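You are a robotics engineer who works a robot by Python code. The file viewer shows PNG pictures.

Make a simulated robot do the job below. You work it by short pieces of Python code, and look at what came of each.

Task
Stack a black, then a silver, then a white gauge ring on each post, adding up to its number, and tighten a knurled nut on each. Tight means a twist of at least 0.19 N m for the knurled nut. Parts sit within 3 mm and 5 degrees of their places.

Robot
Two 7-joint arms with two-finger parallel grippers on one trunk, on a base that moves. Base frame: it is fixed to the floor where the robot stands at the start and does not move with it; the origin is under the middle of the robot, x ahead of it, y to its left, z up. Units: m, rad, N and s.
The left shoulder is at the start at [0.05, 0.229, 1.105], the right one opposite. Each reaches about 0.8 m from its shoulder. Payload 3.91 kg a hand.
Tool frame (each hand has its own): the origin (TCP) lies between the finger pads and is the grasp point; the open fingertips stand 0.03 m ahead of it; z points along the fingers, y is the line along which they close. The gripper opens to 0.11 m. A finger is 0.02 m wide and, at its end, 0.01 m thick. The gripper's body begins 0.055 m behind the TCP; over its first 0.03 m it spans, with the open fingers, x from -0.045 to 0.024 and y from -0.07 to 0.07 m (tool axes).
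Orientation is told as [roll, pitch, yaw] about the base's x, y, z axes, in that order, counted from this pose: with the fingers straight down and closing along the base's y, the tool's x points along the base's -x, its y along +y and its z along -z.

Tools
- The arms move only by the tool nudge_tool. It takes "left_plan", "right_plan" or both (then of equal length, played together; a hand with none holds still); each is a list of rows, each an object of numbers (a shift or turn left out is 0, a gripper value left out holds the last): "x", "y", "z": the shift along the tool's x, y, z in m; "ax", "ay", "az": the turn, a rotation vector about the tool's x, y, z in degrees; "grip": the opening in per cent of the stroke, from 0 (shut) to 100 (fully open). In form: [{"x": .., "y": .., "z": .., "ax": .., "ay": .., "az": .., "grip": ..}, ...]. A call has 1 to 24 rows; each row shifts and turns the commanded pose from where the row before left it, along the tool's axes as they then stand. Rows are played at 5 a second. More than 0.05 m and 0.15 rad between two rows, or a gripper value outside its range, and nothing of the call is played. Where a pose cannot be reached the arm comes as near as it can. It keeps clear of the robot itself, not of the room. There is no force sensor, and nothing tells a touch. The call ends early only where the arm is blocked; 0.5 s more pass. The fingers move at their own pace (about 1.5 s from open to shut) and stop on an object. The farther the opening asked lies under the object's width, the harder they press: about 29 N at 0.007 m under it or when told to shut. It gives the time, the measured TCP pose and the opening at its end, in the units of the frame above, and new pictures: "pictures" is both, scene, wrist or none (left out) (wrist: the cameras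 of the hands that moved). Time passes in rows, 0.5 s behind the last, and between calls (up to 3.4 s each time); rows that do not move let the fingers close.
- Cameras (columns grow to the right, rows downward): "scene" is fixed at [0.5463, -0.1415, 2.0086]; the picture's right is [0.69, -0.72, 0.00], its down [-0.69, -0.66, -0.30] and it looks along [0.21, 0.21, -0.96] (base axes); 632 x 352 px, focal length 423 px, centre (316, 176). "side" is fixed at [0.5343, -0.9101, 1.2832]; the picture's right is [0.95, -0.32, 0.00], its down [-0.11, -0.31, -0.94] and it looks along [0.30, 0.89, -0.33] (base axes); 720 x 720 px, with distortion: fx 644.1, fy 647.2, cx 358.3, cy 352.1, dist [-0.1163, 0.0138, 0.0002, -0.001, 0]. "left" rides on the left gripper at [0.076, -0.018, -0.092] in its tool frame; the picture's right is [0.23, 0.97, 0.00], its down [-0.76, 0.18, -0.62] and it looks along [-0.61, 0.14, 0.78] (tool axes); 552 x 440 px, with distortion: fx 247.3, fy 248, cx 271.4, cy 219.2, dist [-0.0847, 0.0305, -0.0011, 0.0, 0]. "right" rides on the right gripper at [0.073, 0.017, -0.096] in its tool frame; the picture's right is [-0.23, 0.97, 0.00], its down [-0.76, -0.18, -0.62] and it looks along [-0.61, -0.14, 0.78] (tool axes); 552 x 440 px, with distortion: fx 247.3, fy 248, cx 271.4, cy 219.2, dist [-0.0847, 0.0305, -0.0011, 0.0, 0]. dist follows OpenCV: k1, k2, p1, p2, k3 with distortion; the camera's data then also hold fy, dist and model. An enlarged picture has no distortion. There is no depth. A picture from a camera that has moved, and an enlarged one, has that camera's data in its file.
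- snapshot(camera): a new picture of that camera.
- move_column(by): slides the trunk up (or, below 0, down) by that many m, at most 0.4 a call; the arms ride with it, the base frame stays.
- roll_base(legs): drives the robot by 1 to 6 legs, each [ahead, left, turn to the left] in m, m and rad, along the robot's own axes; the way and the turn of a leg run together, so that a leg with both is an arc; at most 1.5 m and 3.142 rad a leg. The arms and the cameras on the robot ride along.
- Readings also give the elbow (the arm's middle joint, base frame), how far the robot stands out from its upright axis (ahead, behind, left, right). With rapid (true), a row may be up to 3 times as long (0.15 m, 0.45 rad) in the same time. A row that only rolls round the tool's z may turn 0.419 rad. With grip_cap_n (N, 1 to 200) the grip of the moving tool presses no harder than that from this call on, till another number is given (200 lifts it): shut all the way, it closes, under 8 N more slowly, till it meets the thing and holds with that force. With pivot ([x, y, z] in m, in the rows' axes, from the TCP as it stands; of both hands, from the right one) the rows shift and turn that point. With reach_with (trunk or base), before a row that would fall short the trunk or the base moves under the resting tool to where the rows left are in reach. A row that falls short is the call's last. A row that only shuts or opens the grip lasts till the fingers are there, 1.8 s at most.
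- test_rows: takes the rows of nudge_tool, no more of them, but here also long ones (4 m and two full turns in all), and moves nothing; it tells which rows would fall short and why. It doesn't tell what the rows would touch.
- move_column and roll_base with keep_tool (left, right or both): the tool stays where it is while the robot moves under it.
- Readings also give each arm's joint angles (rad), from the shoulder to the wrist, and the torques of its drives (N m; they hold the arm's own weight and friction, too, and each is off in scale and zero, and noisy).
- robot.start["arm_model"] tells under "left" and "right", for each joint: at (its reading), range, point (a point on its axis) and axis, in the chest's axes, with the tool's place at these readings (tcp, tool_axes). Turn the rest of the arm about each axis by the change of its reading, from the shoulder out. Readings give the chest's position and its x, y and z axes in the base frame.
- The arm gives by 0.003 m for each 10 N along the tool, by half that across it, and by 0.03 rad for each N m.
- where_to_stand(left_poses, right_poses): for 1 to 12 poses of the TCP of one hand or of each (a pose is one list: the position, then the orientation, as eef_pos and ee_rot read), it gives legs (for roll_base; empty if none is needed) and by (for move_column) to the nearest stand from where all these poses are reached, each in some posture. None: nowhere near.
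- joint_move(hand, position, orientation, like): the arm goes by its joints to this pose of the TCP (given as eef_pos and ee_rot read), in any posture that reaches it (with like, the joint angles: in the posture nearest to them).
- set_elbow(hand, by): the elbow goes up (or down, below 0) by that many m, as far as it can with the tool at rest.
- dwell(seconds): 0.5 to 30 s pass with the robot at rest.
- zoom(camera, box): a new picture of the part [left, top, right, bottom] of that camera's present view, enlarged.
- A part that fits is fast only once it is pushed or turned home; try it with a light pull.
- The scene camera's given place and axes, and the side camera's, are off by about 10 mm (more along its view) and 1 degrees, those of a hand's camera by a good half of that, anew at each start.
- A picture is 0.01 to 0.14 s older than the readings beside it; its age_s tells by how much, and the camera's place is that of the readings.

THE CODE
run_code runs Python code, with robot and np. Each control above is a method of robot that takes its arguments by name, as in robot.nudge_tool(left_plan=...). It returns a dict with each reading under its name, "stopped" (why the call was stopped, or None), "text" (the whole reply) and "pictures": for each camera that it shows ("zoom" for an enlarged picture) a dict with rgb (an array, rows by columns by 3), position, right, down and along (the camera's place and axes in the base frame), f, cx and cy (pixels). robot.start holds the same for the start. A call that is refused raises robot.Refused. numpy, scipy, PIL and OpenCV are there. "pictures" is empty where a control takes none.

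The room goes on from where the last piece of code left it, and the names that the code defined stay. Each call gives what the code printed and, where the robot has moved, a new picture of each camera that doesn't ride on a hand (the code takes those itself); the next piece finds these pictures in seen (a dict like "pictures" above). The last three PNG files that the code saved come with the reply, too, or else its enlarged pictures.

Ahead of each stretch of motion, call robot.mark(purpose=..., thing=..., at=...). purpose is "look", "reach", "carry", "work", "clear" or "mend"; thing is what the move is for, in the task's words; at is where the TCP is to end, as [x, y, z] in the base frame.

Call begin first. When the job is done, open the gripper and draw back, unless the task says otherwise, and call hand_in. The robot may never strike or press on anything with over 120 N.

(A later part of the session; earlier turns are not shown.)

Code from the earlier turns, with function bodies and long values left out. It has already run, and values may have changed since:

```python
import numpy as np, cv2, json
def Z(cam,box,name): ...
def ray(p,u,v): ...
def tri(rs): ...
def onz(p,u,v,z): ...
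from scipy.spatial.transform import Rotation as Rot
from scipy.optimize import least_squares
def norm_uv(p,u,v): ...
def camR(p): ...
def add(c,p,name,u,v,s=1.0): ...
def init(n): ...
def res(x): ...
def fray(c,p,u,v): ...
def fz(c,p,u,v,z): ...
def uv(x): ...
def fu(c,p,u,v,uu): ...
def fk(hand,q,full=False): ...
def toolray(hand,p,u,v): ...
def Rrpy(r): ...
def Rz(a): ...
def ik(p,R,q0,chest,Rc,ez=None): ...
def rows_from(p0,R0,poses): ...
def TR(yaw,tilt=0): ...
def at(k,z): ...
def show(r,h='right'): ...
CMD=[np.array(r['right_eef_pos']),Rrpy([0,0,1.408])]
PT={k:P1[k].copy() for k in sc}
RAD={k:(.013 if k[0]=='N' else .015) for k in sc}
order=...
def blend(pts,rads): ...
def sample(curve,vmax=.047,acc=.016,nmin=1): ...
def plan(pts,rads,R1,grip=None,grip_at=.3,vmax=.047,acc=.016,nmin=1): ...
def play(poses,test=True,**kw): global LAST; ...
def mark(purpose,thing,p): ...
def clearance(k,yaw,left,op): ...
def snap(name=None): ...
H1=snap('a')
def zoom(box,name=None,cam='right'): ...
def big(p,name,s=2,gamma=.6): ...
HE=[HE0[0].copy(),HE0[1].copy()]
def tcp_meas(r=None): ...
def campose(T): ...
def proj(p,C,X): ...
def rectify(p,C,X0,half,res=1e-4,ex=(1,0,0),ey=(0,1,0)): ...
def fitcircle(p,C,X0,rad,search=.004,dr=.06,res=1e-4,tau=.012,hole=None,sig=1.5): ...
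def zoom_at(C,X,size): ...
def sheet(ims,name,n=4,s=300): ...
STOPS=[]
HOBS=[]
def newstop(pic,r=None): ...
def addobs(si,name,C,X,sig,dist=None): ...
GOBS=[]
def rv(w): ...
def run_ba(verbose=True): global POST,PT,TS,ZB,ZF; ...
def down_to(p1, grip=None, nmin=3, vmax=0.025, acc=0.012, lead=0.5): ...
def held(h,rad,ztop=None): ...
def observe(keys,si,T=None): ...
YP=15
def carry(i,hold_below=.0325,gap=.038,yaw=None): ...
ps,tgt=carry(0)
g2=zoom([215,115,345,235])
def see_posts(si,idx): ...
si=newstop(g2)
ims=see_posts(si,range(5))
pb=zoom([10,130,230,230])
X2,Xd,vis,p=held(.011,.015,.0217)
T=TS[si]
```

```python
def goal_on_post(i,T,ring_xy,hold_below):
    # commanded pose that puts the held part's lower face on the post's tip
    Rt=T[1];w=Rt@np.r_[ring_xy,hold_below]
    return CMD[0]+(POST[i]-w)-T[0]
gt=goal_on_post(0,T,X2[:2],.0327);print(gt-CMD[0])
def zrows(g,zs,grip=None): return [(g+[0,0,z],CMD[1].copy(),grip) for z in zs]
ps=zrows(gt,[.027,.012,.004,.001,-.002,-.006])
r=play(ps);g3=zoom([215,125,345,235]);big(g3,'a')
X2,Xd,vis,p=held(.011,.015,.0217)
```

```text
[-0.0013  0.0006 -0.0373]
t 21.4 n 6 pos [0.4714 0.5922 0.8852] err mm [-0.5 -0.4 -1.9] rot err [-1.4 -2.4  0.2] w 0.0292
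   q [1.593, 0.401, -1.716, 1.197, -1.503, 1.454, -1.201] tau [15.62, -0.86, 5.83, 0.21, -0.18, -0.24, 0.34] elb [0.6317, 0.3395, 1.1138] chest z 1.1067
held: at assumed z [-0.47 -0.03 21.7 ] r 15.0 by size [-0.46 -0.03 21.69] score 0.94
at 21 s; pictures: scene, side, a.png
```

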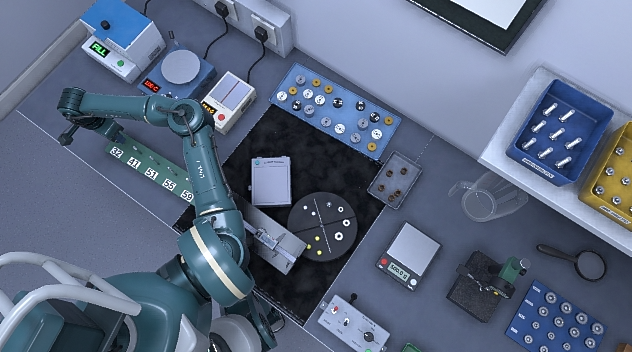

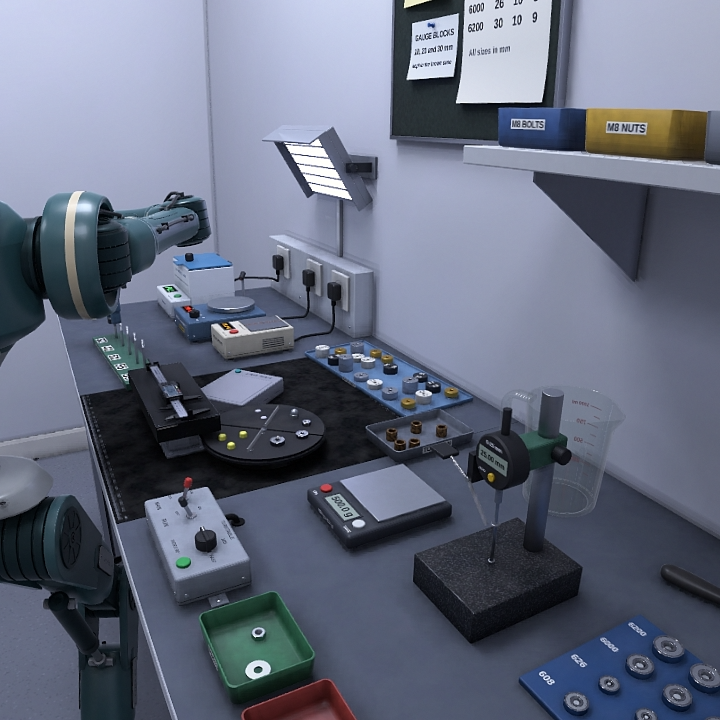

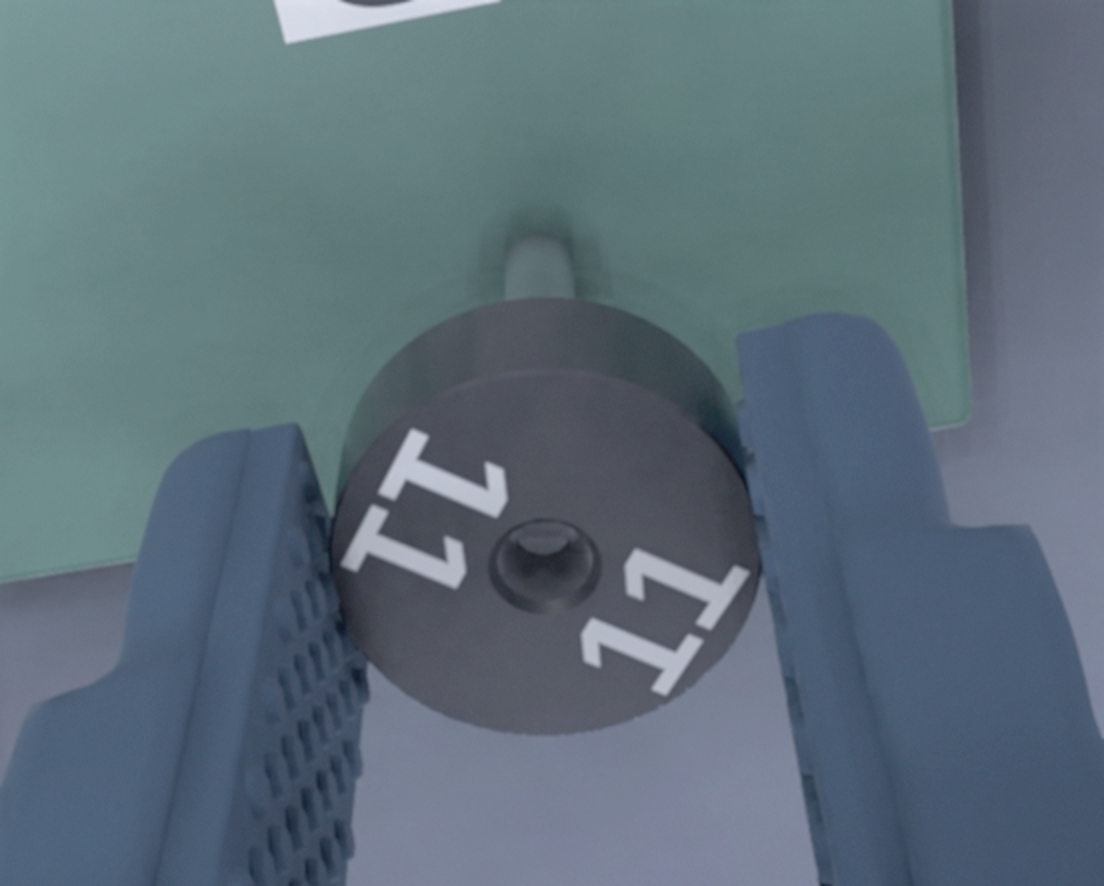

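```python
dep=POST[0][2]-ZB
ps=zrows(gt,[-.016,-.030,-dep+.003,-dep]);ps.append((ps[-1][0],CMD[1].copy(),37/1.1))
r=play(ps);g3=zoom([215,125,345,235]);big(g3,'a')
X2,Xd,vis,p=held(.011,.015,.0217)
si=newstop(g3);ims=see_posts(si,range(5));sheet(ims+[vis],'b',3,300)
```

```text
t 22.6 n 5 pos [0.4716 0.5932 0.8496] err mm [-0.3  0.6 -0.8] rot err [-2.4 -2.7  0.2] w 0.0373
   q [1.531, 0.389, -1.735, 1.169, -1.536, 1.395, -1.211] tau [15.68, -1.57, 5.69, 0.3, -0.04, -0.13, 0.28] elb [0.6237, 0.339, 1.0915] chest z 1.1067
held: at assumed z [ 0.44  0.   21.7 ] r 14.84 by size [-0.33 -0.14 22.92] score 0.75
T0 [-0.2 -0.2] 2.01 0.94 |
at 23 s; pictures: scene, side, a.png, b.png
```

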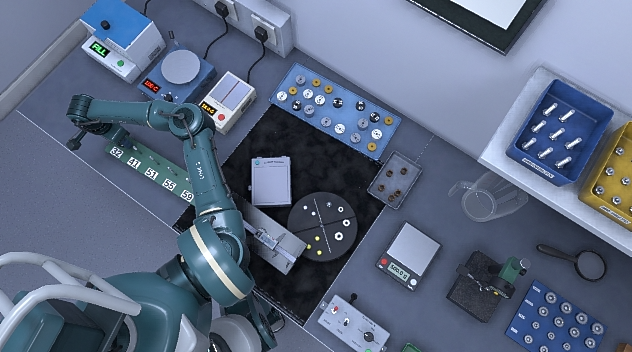

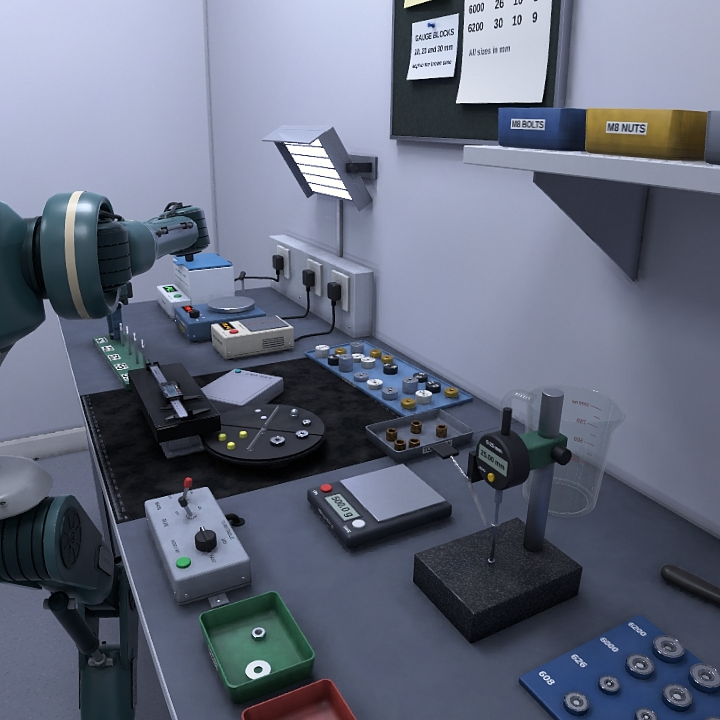

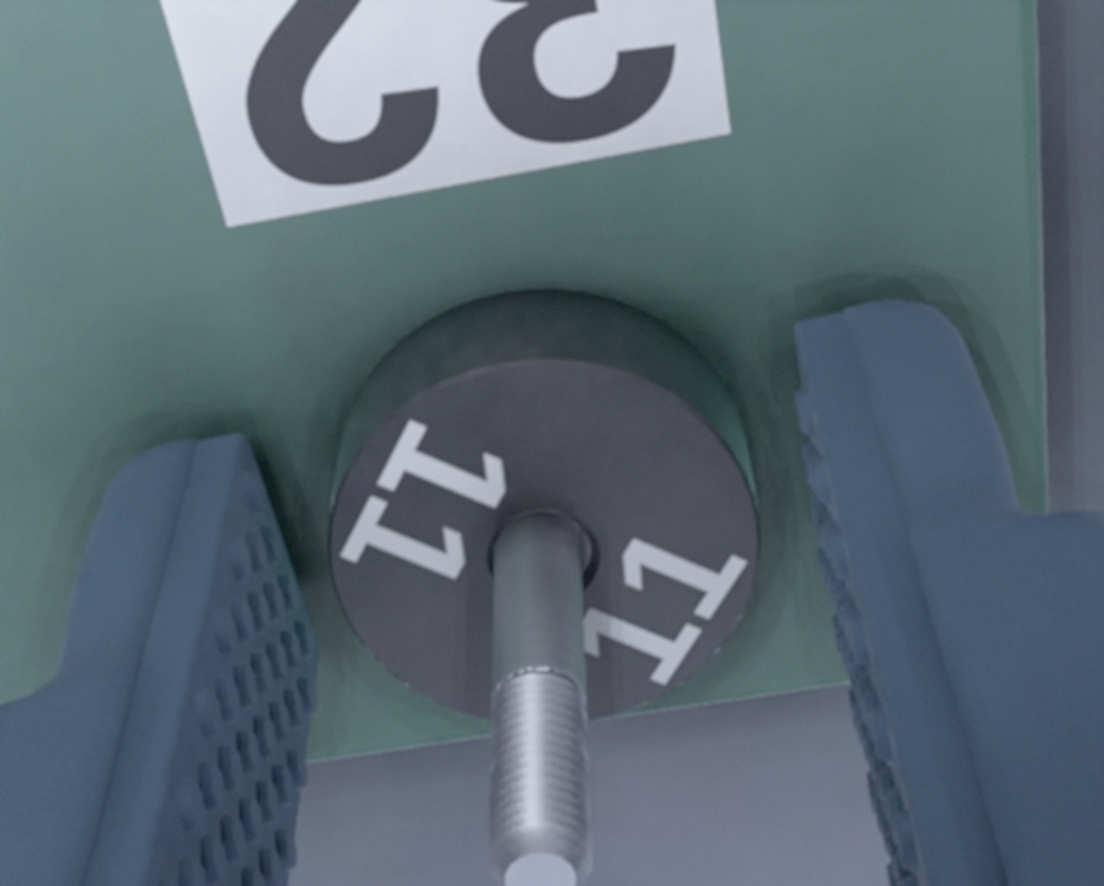

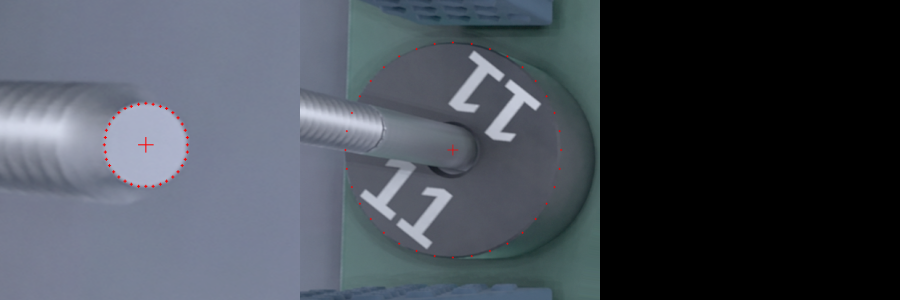

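```python
def Test():
    pm,Rm=tcp_meas()
    return (pm+CMD[0]+[.0003,0,-.0008])/2,Rm
def fetch(k,yaw,frm,hover=.046,op=.037,thing=None,dx=(0,0),tilt=0):
    p0=CMD[0].copy();R1=TR(yaw,tilt);tgt=np.r_[PT[k][:2]+dx,ZF+hover]-R1[:,2]*.03-[.0006,0,0]
    za=max(POST[frm][2]+.065,.94);d=tgt-p0;d[2]=0;d/=np.linalg.norm(d)
    a=p0.copy();a[2]=za;m=tgt-d*.07;m[2]=.935
    ps=plan([a,m,tgt],[(min(za-p0[2],za-POST[frm][2]-.025),.10),(.09,.07)],R1,grip=op/1.1*1000,grip_at=.2)
    mark('reach',thing or nm(k),[*PT[k][:2],ZF+.033])
    return play(ps)
def nm(k): return 'knurled nut' if k[0]=='N' else {'B':'black','S':'silver','W':'white'}[k[0]]+' gauge ring '+k[1:]
def locate(k):
    T=Test();C=campose(T);p=zoom_at(C,PT[k],.03)
    X2,rr,s_,vis=fitcircle(p,C,PT[k],RAD[k],search=.004,dr=.03,hole=.0039)
    print('locate',k,'shift',np.round((X2-PT[k])*1000,1)[:2],'r',round(rr*1000,2),'score',round(s_,2),'in tool',np.round(T[1].T@(X2-T[0])*1000,1))
    return T,X2,s_,vis,p
LEFT=[k for k in order if k!='B11']
r=fetch('B16',-36,0);T,X2,s_,vis,p=locate('B16');H=snap('a');big(p,'b')
si=newstop(p);ims=observe(['B16','S30','W10','W16','N3','W20','S10','S20','N1'],si)
```

```text
t 26.3 n 16 pos [0.9134 0.3126 0.8802] err mm [-0.1 -0.4 -0.2] rot err [5.6 0.9 3.3] w 0.0373
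   q [1.604, 1.566, -1.714, 1.372, -1.546, 1.459, -1.302] tau [5.81, -1.42, 6.2, 0.45, -0.16, -0.25, 0.24] elb [0.7894, 0.0388, 1.1021] chest z 1.1028
locate B16 shift [-0.9  1.1] r 14.91 score 1.08 in tool [ 0.8  0.6 59.5]
B16 [-1.1  0.9] 14.91 0.84 | S30 [-1.3  0.9] 15.11 0.42 | W10 [-0.4  1.1] 15.08 0.27 | W16 [-1.  1.] 15.0 0.91 | N3 [-1.1  0.9] 12.99 0.91 | W20 [-0.9  1.1] 15.05 0.93 | S10 [1.9 1.2] 14.4 0.03 | S20 [-0.8  1.2] 14.98 0.85 | N1 [-0.9  1. ] 12.95 0.61 |
at 26 s; pictures: scene, side, a.png, b.png
```

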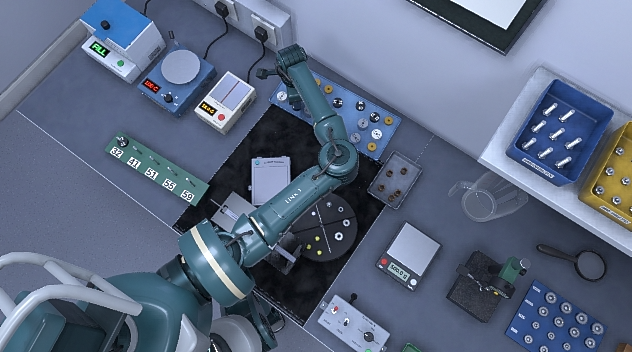

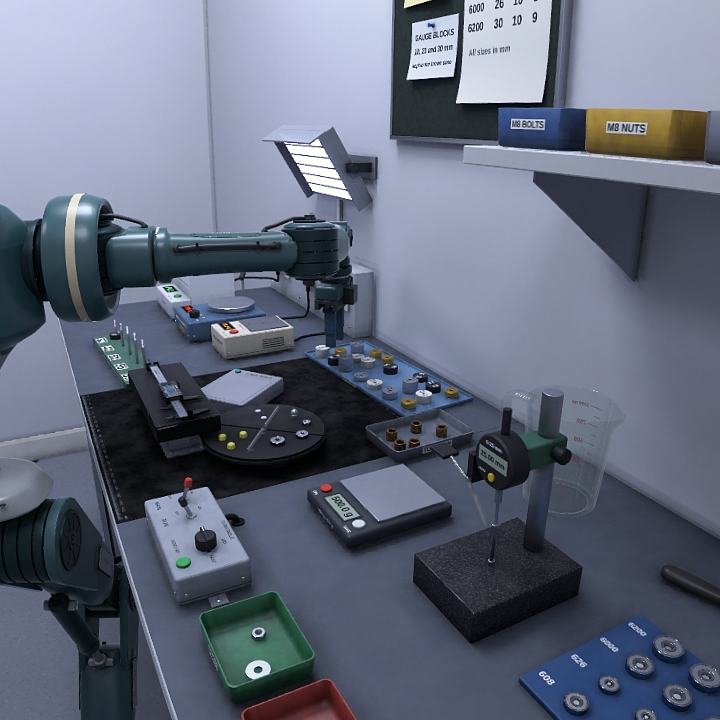

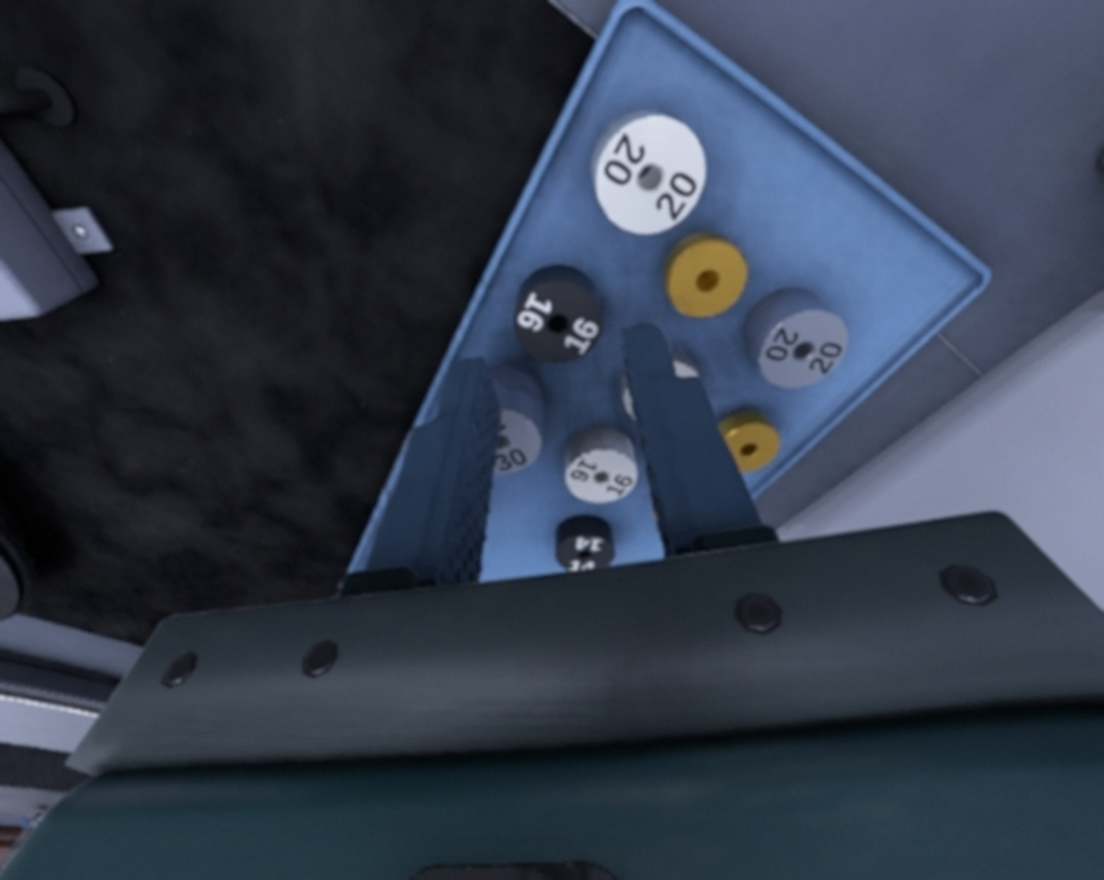

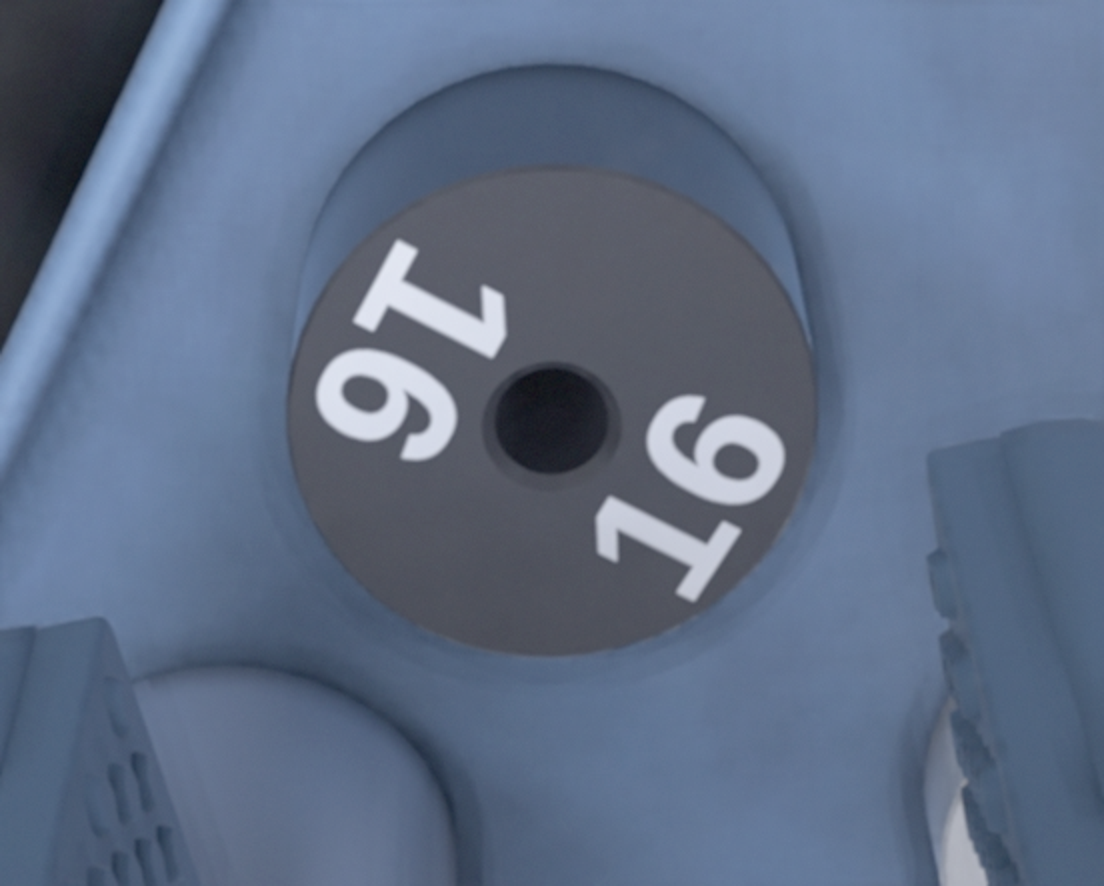

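```python
b,sd_=run_ba(False);print(np.round(b['he']*1000,1),ZF,ZB,b['ht'])
HOLD={}
def hgt(k): return .013 if k[0]=='N' else int(k[1:])/1000
def grasp(k,tip=.0028,bias=(0,0),close=None):
    T,X2,s_,vis,p=locate(k)
    assert s_>.6 and np.linalg.norm(X2-PT[k])<.0038
    goal=np.r_[X2[:2],ZF+tip]-CMD[1][:,2]*.03+CMD[1]@np.r_[bias,0];p1=CMD[0]+goal-T[0]
    ps=down_to(p1);ps.append((p1,CMD[1].copy(),(close or 2*RAD[k]*1000-6)/1.1))
    r=play(ps);assert abs(r['right_gripper_width']-2*RAD[k]+.001)<.002
    HOLD.update(k=k,below=.03+tip);LEFT.remove(k)
def take_to(i):
    ps,tgt=carry(i,HOLD['below']);mark('carry',nm(HOLD['k']),[*POST[i][:2],ZB+STACK[i]+HOLD['below']]);play(ps)
def align(i):
    k=HOLD['k'];X2,Xd,vis,p=held(hgt(k),RAD[k],HOLD['below']-hgt(k))
    T=Test();C=campose(T);pp=zoom_at(C,POST[i],.01)
    X,rr,s_,v2=fitcircle(pp,C,POST[i],.002,search=.004,dr=.06,res=5e-5,sig=2,tau=.006)
    tt=T[1].T@(X-T[0]);print('tip shift',np.round((X-POST[i])*1000,1),'r',round(rr*1000,2),'score',round(s_,2),'in tool',np.round(tt*1000,2))
    w=T[1]@np.r_[X2[:2],HOLD['below']];g=CMD[0]+(X-w)-T[0];print('move',np.round((g-CMD[0])*1000,2))
    sheet([vis,v2],'b',2,400);big(zoom([215,115,345,235]),'a',1.5)
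    HOLD.update(g=g,ok=s_>.8 and np.linalg.norm(X-POST[i])<.003,ring=X2)
    return pp
STACK=[.011,0,0,0,0]
grasp('B16',.0075);take_to(1);pp=align(1)
si=newstop(pp);ims=see_posts(si,[0,1,2,3,4])
```

```text
[-0.3 -3.3  1.6 11.9  2.8 -4.4] 0.8043812898553689 0.8172708008982773 [0.0107]
locate B16 shift [-0.4  0.8] r 14.92 score 1.08 in tool [ 0.8  0.6 59.5]
t 28.1 n 5 pos [0.9124 0.315  0.8408] err mm [-0.8  0.8 -1.6] rot err [ 4.4 -0.7  3.3] w 0.0294
   q [1.524, 1.536, -1.759, 1.346, -1.518, 1.337, -1.304] tau [6.13, -1.04, 6.05, -0.2, -0.04, -0.22, 0.23] elb [0.7918, 0.0486, 1.0957] chest z 1.1028
t 31.5 n 15 pos [0.4876 0.5309 0.9421] err mm [ 0.2  0.6 -2.3] rot err [1.2 3.4 1.2] w 0.0294
   q [1.705, 0.609, -1.674, 1.552, -1.457, 1.545, -1.059] tau [14.26, -1.36, 6.71, -0.06, -0.17, -0.23, 0.3] elb [0.6825, 0.3026, 1.1389] chest z 1.1032
held: at assumed z [-2.36 -0.03 21.5 ] r 14.82 by size [-3.29 -0.2  22.91] score 0.99
tip shift [0.7 0.7 0. ] r 2.0 score 0.92 in tool [-0.74  0.15 73.93]
move [ -1.74  -0.21 -36.43]
T0 [0.4 0.8] 2.02 0.94 | T1 [0.3 1. ] 1.99 0.92 | T2 [0.1 1.1] 2.01 0.94 | T3 [-0.1  1.5] 1.99 0.93 | T4 [-0.2  1.7] 1.99 0.91 |
at 31 s; pictures: scene, side, b.png, a.png
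```

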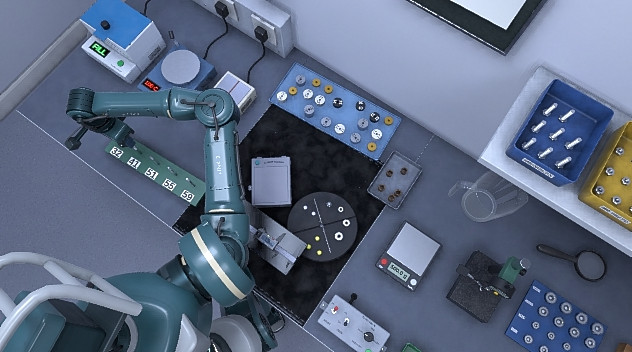

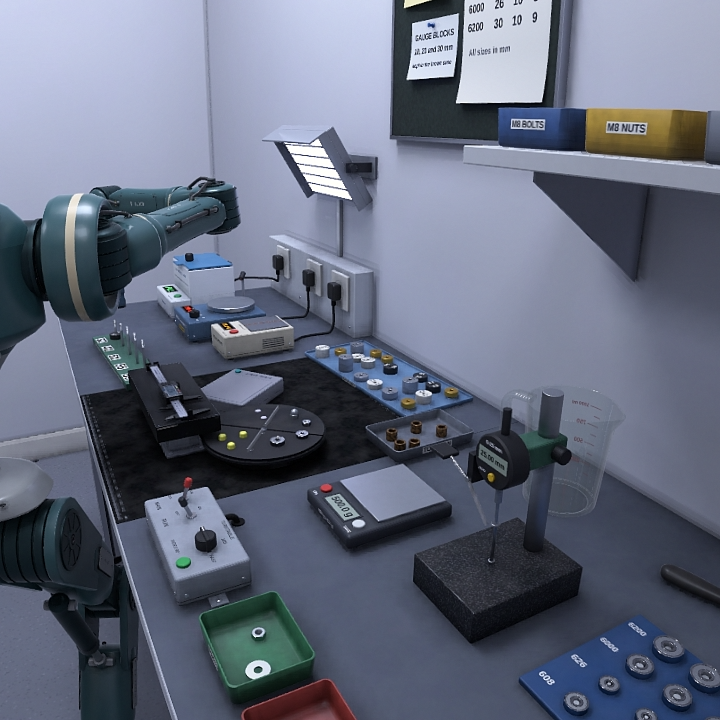

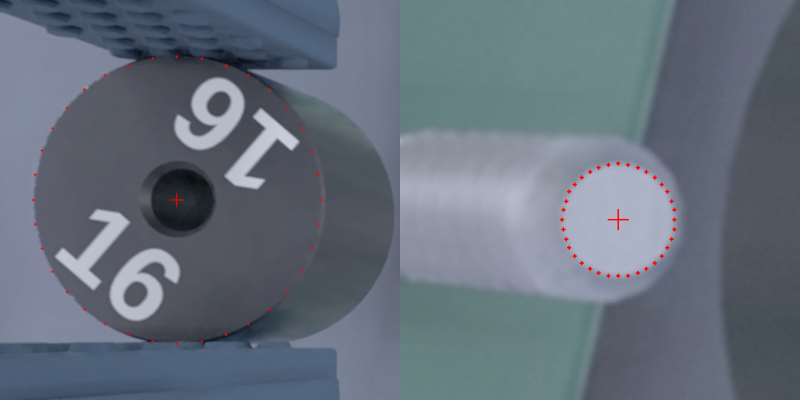

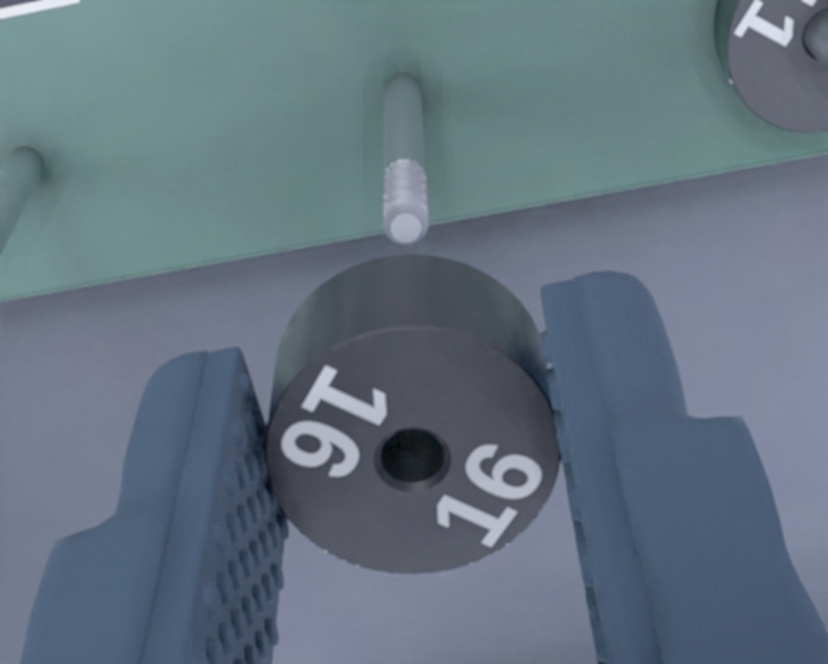

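```python
from scipy.ndimage import binary_fill_holes,label as cclabel
def label_fit(C,X0):
    q=proj(H1,C,X0+np.array([[.02,.022,0],[-.02,.022,0],[.02,-.022,0],[-.02,-.022,0]]))
    if q[:,0].min()<0 or q[:,0].max()>552 or q[:,1].min()<0: return None
    p=zoom_at(C,X0,.034);im,g=rectify(p,C,X0,.027,2e-4)
    R_=im[...,0].astype(float);lo=np.percentile(R_,30);hi=np.percentile(R_,92)
    m=binary_fill_holes(cv2.morphologyEx((R_>(lo+hi)/2).astype(np.uint8),cv2.MORPH_CLOSE,np.ones((9,9),np.uint8)))
    lab,n=cclabel(m);j=np.argmax(np.bincount(lab.ravel())[1:])+1
    cnt=np.argwhere(lab==j)[:,::-1].astype(np.int32);hull=cv2.convexHull(cnt);M=cv2.moments(hull)
    c=np.array([M['m10'],M['m01']])/M['m00'];vis=cv2.polylines(im.copy(),[hull],True,(255,0,0),1)
    return X0+np.r_[(c-len(g)//2)*2e-4,0],M['m00']*.04,vis
b,sd_=run_ba(False);C=campose(TS[si]);row=(POST[0]-POST[4])[:2];row/=np.linalg.norm(row);nrm=np.array([row[1],-row[0]])
LM=[];ims=[]
for i in range(5):
    o=label_fit(C,np.r_[POST[i][:2]-nrm*.035,ZB])
    if o: print(i,o[0],o[1],(o[0]-POST[i])[:2]@nrm,(o[0]-POST[i])[:2]@row);ims.append(o[2]);LM.append(o[0])
sheet(ims,'a',5,220);print(np.round(b['he']*1000,1),ZF,ZB,b['ht'],[np.linalg.norm((POST[i+1]-POST[i])[:2]) for i in range(4)])
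print('tip in tool',TS[si][1].T@(POST[1]-TS[si][0]))
```

```text
0 [0.4395 0.5848 0.8171] 748.3000000000001 -0.03431331676434884 -0.0002337847122966981
1 [0.4541 0.5228 0.8171] 747.74 -0.034281059981692535 0.00017147892997538186
2 [0.4687 0.4608 0.8171] 745.5 -0.03423108517741901 0.0005046470068630131
3 [0.4833 0.3989 0.8171] 744.6800000000001 -0.03426655623348719 0.0008879578315819365
4 [0.4979 0.3371 0.8171] 745.32 -0.03418576548844123 0.0012151763732986649
[-0.3 -3.3  1.6 12.   2.8 -4.6] 0.8043684927857122 0.8170740214770785 [0.0107] [np.float64(0.06416706082145468), np.float64(0.06401966747411113), np.float64(0.06393898147345607), np.float64(0.0638164696801751)]
tip in tool [-0.0006  0.0002  0.0737]
at 31 s; pictures: a.png
```

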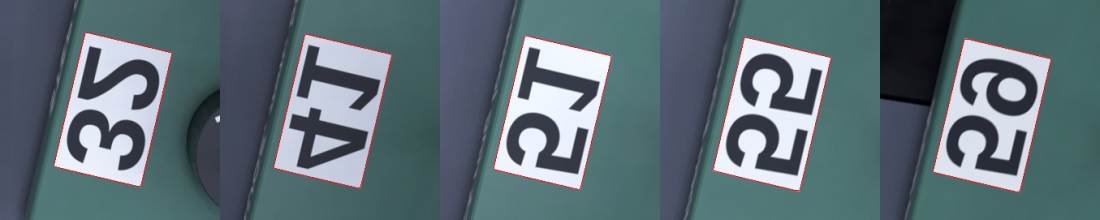

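```python
def lm_at(z): return [C[0]+(L-C[0])*(z-C[0][2])/(L[2]-C[0][2]) for L in LM]
zz=least_squares(lambda z:[(L-P)[:2]@row*1000 for L,P in zip(lm_at(z[0]),POST)],[.816]);print(zz.x,zz.fun)
ZB=float(zz.x[0]);LM=lm_at(ZB);print([round((P[2]-ZB)*1000,1) for P in POST],[round((L-P)[:2]@nrm*1000,2) for L,P in zip(LM,POST)])
def localize(verbose=True):
    T=Test();C=campose(T);O=[]
    for i in range(5):
        if np.linalg.norm((LM[i]-T[0])[:2])>.15: continue
        o=label_fit(C,LM[i])
        if o and abs(o[1]/755-1)<.04:
            v=C[1].T@(o[0]-C[0]);O.append((LM[i],v[:2]/v[2]))
    for i in range(5):
        dd=np.linalg.norm((POST[i]-T[0])[:2]);q=proj(H1,C,POST[i])[0]
        if dd<.03 or not(12<q[0]<540 and 12<q[1]<260): continue
        X,rr,s_,v2=fitcircle(zoom_at(C,POST[i],.01),C,POST[i],.002,search=.003,dr=.06,res=5e-5,sig=2,tau=.006)
        if s_>.82: v=C[1].T@(X-C[0]);O.append((POST[i],v[:2]/v[2]))
    def f(x):
        Cc=campose((T[0]+x[:3]*1e-3,rv(x[3:]*1e-3)@T[1]));r=[x[:3]/1.5,x[3:]/2]
        for X,q in O:
            v=Cc[1].T@(X-Cc[0]);r.append((v[:2]/v[2]-q)/.0008)
        return np.concatenate(r)
    s=least_squares(f,np.zeros(6),loss='soft_l1');T2=(T[0]+s.x[:3]*1e-3,rv(s.x[3:]*1e-3)@T[1])
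    if verbose: print('localize n',len(O),'d',np.round(s.x,1),'cost',round(s.cost,1),'actual-cmd',np.round((T2[0]-CMD[0])*1000,1))
    assert len(O)>=2
    return T2
def align2(i):
    k=HOLD['k'];X2,Xd,vis,p=held(hgt(k),RAD[k],HOLD['below']-hgt(k));T=localize()
    w=T[1]@np.r_[X2[:2],HOLD['below']];g=CMD[0]+(POST[i]-w)-T[0];print('move',np.round((g-CMD[0])*1000,2))
    HOLD.update(g=g,ring=X2);return vis
r=play(zrows(HOLD['g'],[.027,.012,.004]));vis=align2(1)
```

```text
[0.8157] [ 0.0924  0.1052  0.0465  0.0386 -0.0249]
[np.float64(44.0), np.float64(53.0), np.float64(63.0), np.float64(67.0), np.float64(71.0)] [np.float64(-34.07), np.float64(-34.04), np.float64(-33.99), np.float64(-34.03), np.float64(-33.95)]
t 32.4 n 3 pos [0.4868 0.5316 0.9106] err mm [ 1.1  1.5 -1.4] rot err [1.2 3.4 0.2] w 0.0294
   q [1.649, 0.609, -1.695, 1.555, -1.503, 1.489, -1.054] tau [14.9, -0.85, 6.56, 0.29, -0.07, -0.07, 0.28] elb [0.6835, 0.3027, 1.1242] chest z 1.1032
held: at assumed z [-2.38 -0.04 21.5 ] r 14.81 by size [-3.34 -0.22 22.96] score 0.98
localize n 7 d [ 0.6 -0.4 -1.  -0.6 -0.5  1. ] cost 0.6 actual-cmd [ 1.3  0.4 -2.1]
move [-1.64 -0.62 -3.63]
at 32 s; pictures: scene, side, 247_zoom.png, 248_zoom.png, 249_zoom.png
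```

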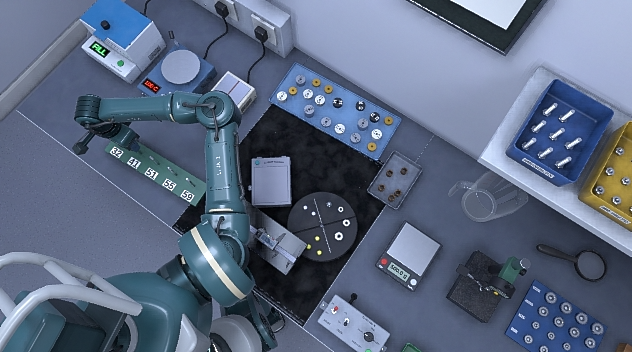

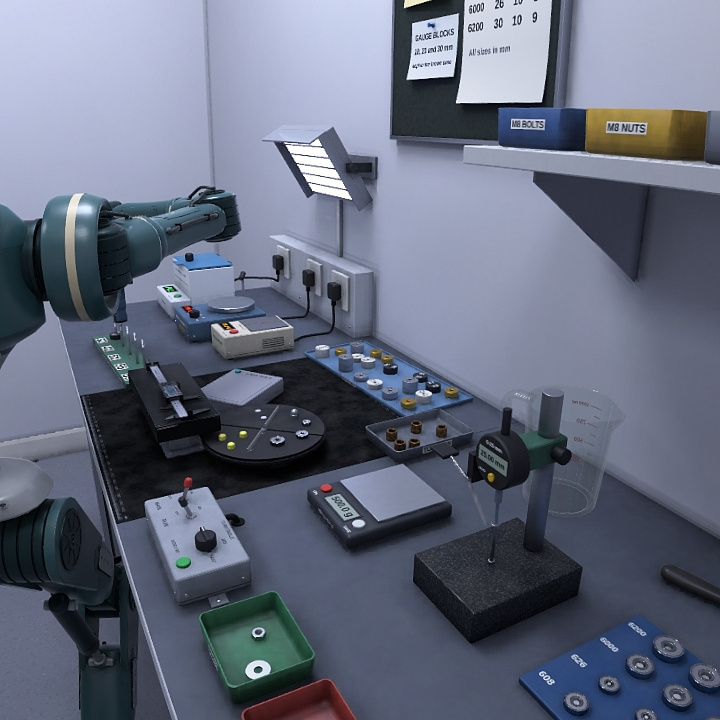

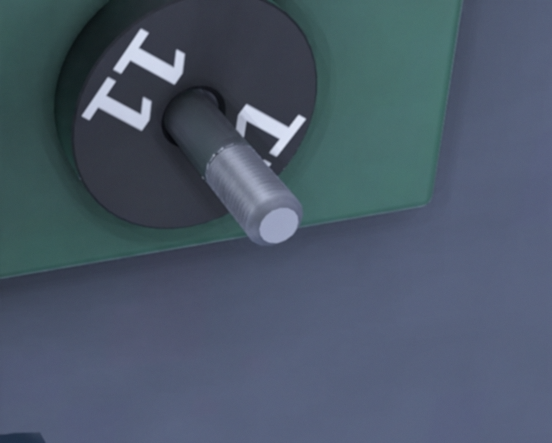

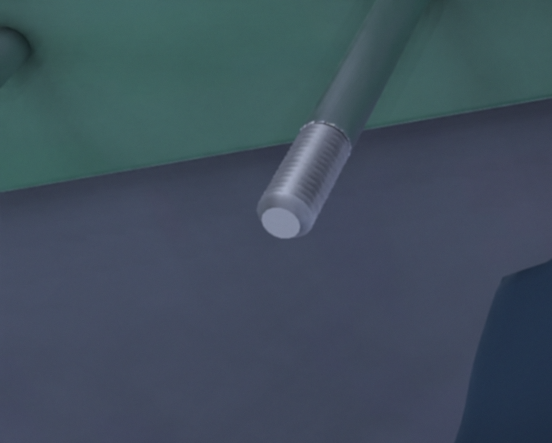

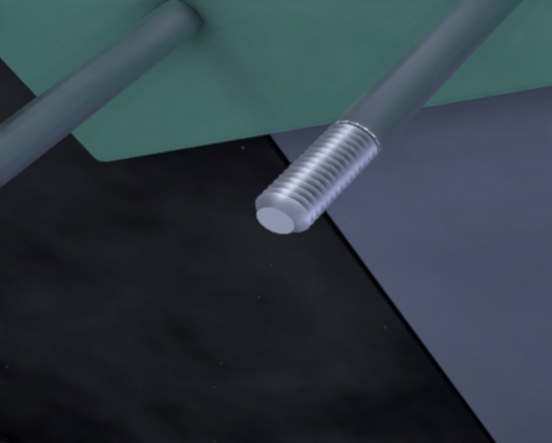

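```python
r=play(zrows(HOLD['g'],[.0025,.0005,-.002,-.006]));vis=align2(1);big(zoom([215,125,345,235]),'a',1.5)
```

```text
t 33.6 n 4 pos [0.4844 0.5294 0.9012] err mm [ 0.4 -0.1 -1.2] rot err [3.1 3.9 0.2] w 0.0294
   q [1.635, 0.606, -1.702, 1.559, -1.515, 1.473, -1.047] tau [14.06, -1.87, 6.56, -0.04, -0.01, -0.26, 0.22] elb [0.6848, 0.3013, 1.1182] chest z 1.1032
held: at assumed z [-2.34 -0.02 21.5 ] r 14.79 by size [-3.42 -0.22 23.14] score 0.95
localize n 7 d [ 0.9  0.4 -0.4 -1.3 -0.7  0.8] cost 0.8 actual-cmd [ 1.2  0.4 -1.4]
move [ 0.08 -0.06  5.3 ]
at 34 s; pictures: scene, side, a.png
```

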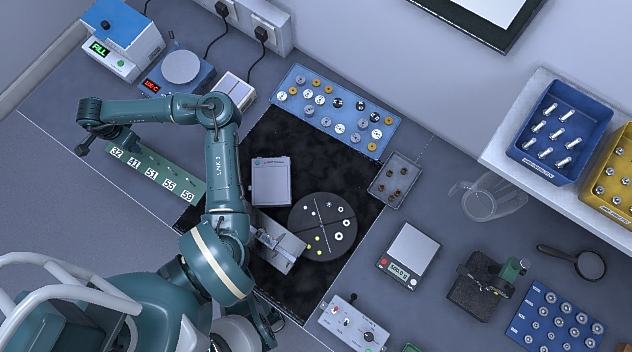

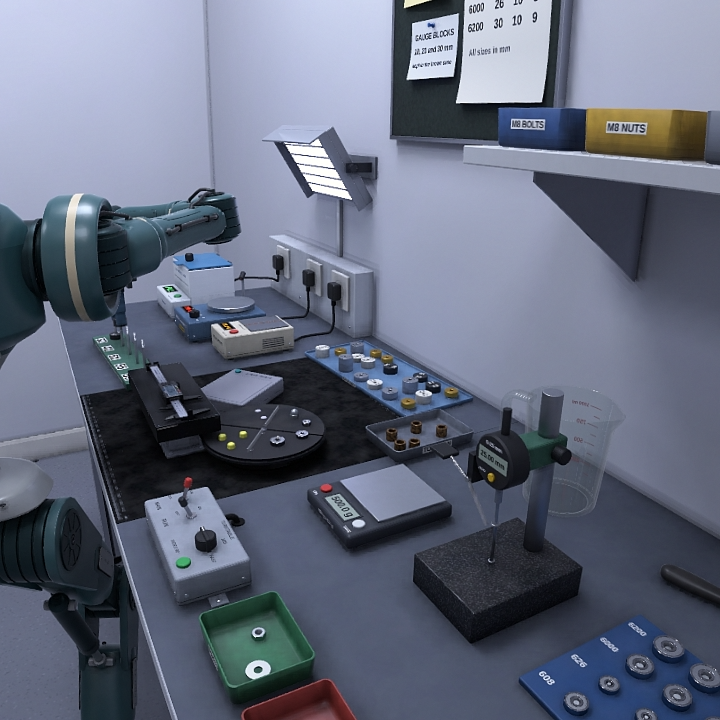

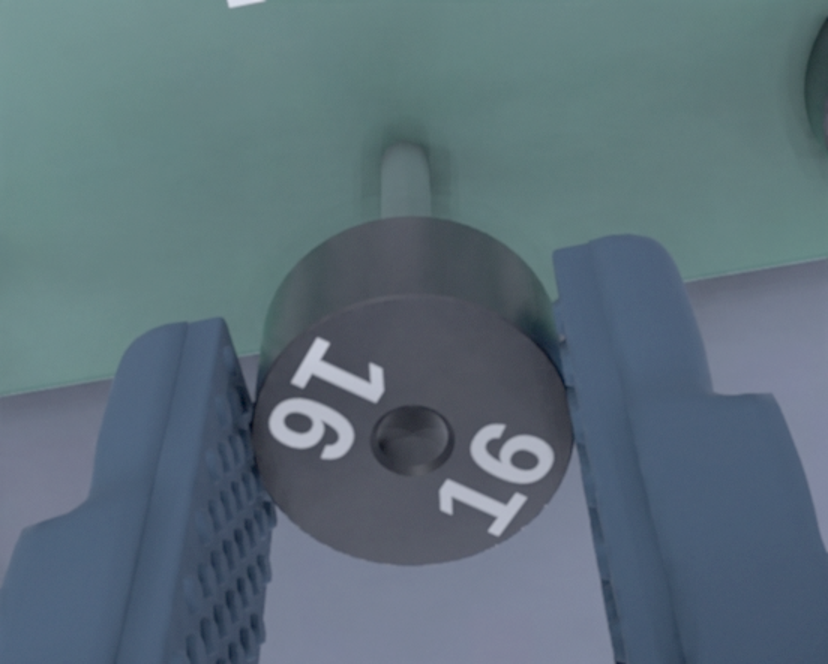

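```python
def seat(i,start):
    dep=POST[i][2]-ZB-STACK[i];g=HOLD['g']
    P=sample(np.array([g+[0,0,start],g-[0,0,dep+.0003]]),.018,.011,2)
    ps=[(p,CMD[1].copy(),None) for p in P];ps.append((ps[-1][0],CMD[1].copy(),37/1.1));return ps
def done(i):
    STACK[i]+=hgt(HOLD['k']);k=HOLD['k']
    T=localize();C=campose(T);X=np.r_[POST[i][:2],ZB+STACK[i]];p=zoom_at(C,X,.026)
    X2,rr,s_,vis=fitcircle(p,C,X,.015,search=.003,dr=.02);print('seated',k,'offset',np.round((X2-X)*1000,2),'r',round(rr*1000,2),round(s_,2));return p
def carry(i,hold_below=.0325,gap=.005,yaw=None,R1=None):
    p0=CMD[0].copy();tgt=POST[i].copy();tgt[2]+=gap+hold_below+.0012;tgt[:2]-=[.0008,.0003]
    if 'ring' in HOLD: tgt[:2]-=(TR(YP)@np.r_[HOLD['ring'][:2],0])[:2]
    zc=max(.948,tgt[2]+.03);d=tgt-p0;d[2]=0;d/=np.linalg.norm(d)
    a=p0.copy();a[2]=zc-.015;m=tgt.copy();m[2]=zc+.012
    return plan([a,m,tgt],[(.065,.12),(.10,m[2]-tgt[2]-.004)],TR(YP if yaw is None else yaw) if R1 is None else R1,acc=.014),tgt
def take_to(i):
    k=HOLD['k'];HOLD['ring']=held(hgt(k),RAD[k],HOLD['below']-hgt(k))[0]
    ps,tgt=carry(i,HOLD['below']);mark('carry',nm(k),[*POST[i][:2],ZB+STACK[i]+HOLD['below']]);play(ps)
play(seat(1,-.0053));big(done(1),'a',1.2)
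fetch('B14',-6,1);grasp('B14');take_to(2);vis=align2(2);big(zoom([215,125,345,235]),'b',1.2)
```

```text
t 34.8 n 5 pos [0.4862 0.5295 0.8529] err mm [ 2.1  0.1 -1.5] rot err [0.9 4.4 0.2] w 0.0374
   q [1.569, 0.595, -1.761, 1.538, -1.562, 1.375, -1.051] tau [14.65, -1.42, 6.23, 0.37, -0.05, -0.1, 0.28] elb [0.6794, 0.3055, 1.1018] chest z 1.1027
localize n 5 d [ 0.8  0.4 -1.2 -0.7 -0.2 -0. ] cost 0.6 actual-cmd [ 1.9  0.4 -2.3]
seated B16 offset [-0.04 -0.07  0.  ] r 14.93 0.67
t 38.8 n 18 pos [1.0067 0.2298 0.8785] err mm [-0.  -0.7 -1.9] rot err [ 1.8 -2.2  1.7] w 0.0374
   q [1.532, 1.609, -1.676, 1.026, -1.496, 1.447, -2.218] tau [4.67, -0.41, 5.22, 0.21, -0.18, -0.22, 0.32] elb [0.7899, 0.0258, 1.1033] chest z 1.105
locate B14 shift [-0.9 -0.4] r 14.98 score 1.1 in tool [ 0.5 -0.2 60.7]
t 40.7 n 5 pos [1.0066 0.2317 0.8363] err mm [ 0.3  1.2 -2.2] rot err [ 1.8 -2.2  1.7] w 0.0293
   q [1.44, 1.578, -1.749, 0.998, -1.398, 1.309, -2.232] tau [5.06, 1.02, 5.08, -0.19, -0.05, -0.17, 0.29] elb [0.7899, 0.0335, 1.0932] chest z 1.105
held: at assumed z [-0.66 -0.02 18.8 ] r 14.92 by size [-1.07 -0.09 19.43] score 0.99
t 44.5 n 17 pos [0.5007 0.4674 0.9159] err mm [-0.  -0.3 -1.8] rot err [ 3.6  2.  -1.8] w 0.0292
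   q [1.559, 0.789, -1.562, 1.848, -1.58, 1.573, -0.934] tau [12.09, -1.83, 6.58, 0.45, -0.18, -0.25, 0.32] elb [0.7208, 0.2627, 1.1069] chest z 1.1074
held: at assumed z [-0.94 -0.04 18.8 ] r 14.79 by size [-2.01 -0.24 20.42] score 0.99
localize n 9 d [-0.1 -0.7 -0.9 -2.5 -1.4  2.2] cost 2.1 actual-cmd [-0.  -0.8 -2.2]
move [ 0.54  1.02 -3.98]
at 45 s; pictures: scene, side, a.png, b.png
```

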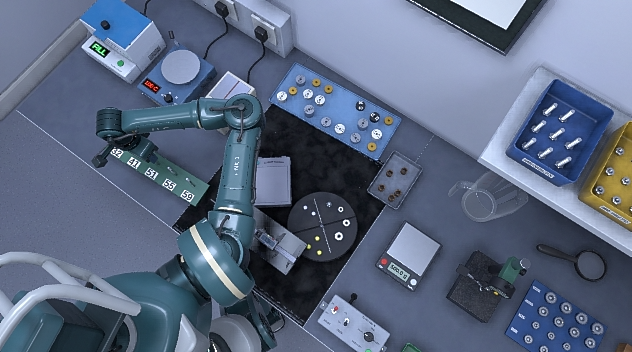

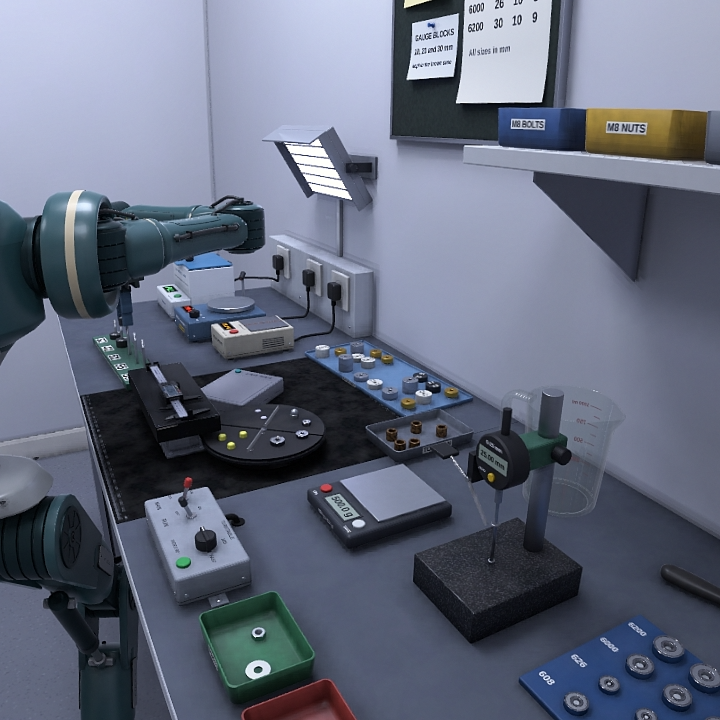

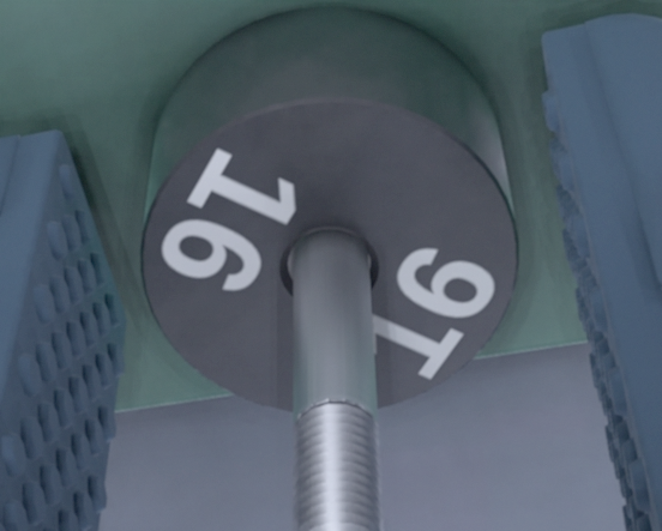

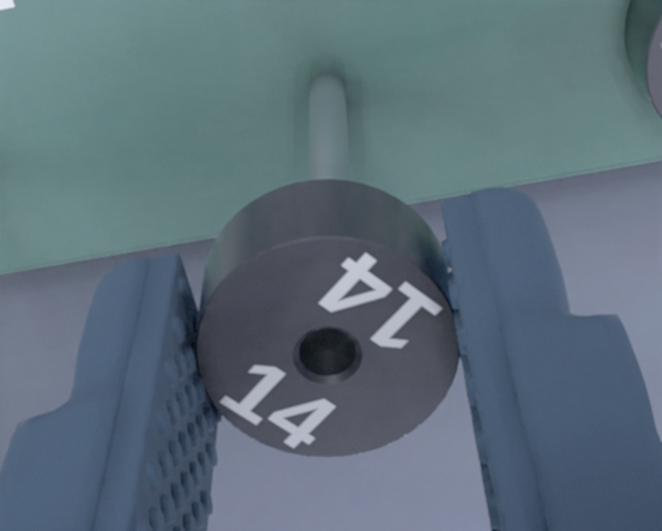

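```python
def Test():
    pm,Rm=tcp_meas()
    return (pm*.6+.4*(CMD[0]+[.0005,.0002,-.0018])),Rm
def insert(i):
    g=HOLD['g'];off=np.linalg.norm((g-CMD[0])[:2]);gap=CMD[0][2]-g[2];assert off<.003 and gap>.0015
    ps=zrows(g,[max(.002,gap*.55),.0003,-.002,-.006])
    if off>.0014:
        play(ps);align2(i);assert np.linalg.norm((HOLD['g']-CMD[0])[:2])<.0009 and HOLD['g'][2]-CMD[0][2]>.004
        ps=seat(i,CMD[0][2]-HOLD['g'][2])
    else: ps+=seat(i,-.006)
    play(ps);return done(i)
big(insert(2),'a',1.2)
fetch('B10',9,2);T,X2,s_,vis,p=locate('B10');snap('b');zs=zoom([370,270,490,390],'c','side')
```

```text
t 46.8 n 10 pos [0.5019 0.4672 0.8489] err mm [ 0.6 -1.5 -1.6] rot err [ 4.1  0.1 -1.8] w 0.0373
   q [1.436, 0.778, -1.621, 1.822, -1.703, 1.454, -0.941] tau [12.06, -1.13, 6.04, 0.74, -0.17, -0.24, 0.23] elb [0.7205, 0.2638, 1.075] chest z 1.1074
localize n 4 d [-0.4 -0.9 -0.9 -2.1 -1.8  2.3] cost 2.1 actual-cmd [ 0.2 -1.7 -2.6]
seated B14 offset [-0.19 -0.3   0.  ] r 14.89 0.69
t 50.8 n 18 pos [1.0503 0.175  0.8804] err mm [2.3 0.6 0. ] rot err [2.  0.3 6.9] w 0.0373
   q [1.45, 1.607, -1.614, 0.791, -1.449, 1.457, -2.719] tau [3.54, 0.92, 4.47, 0.05, -0.19, -0.21, 0.31] elb [0.7906, 0.025, 1.1003] chest z 1.1047
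locate B10 shift [-0.4  0.6] r 14.87 score 1.09 in tool [ 1.4  0.2 65.3]
at 51 s; pictures: scene, side, a.png, b.png, c.png
```

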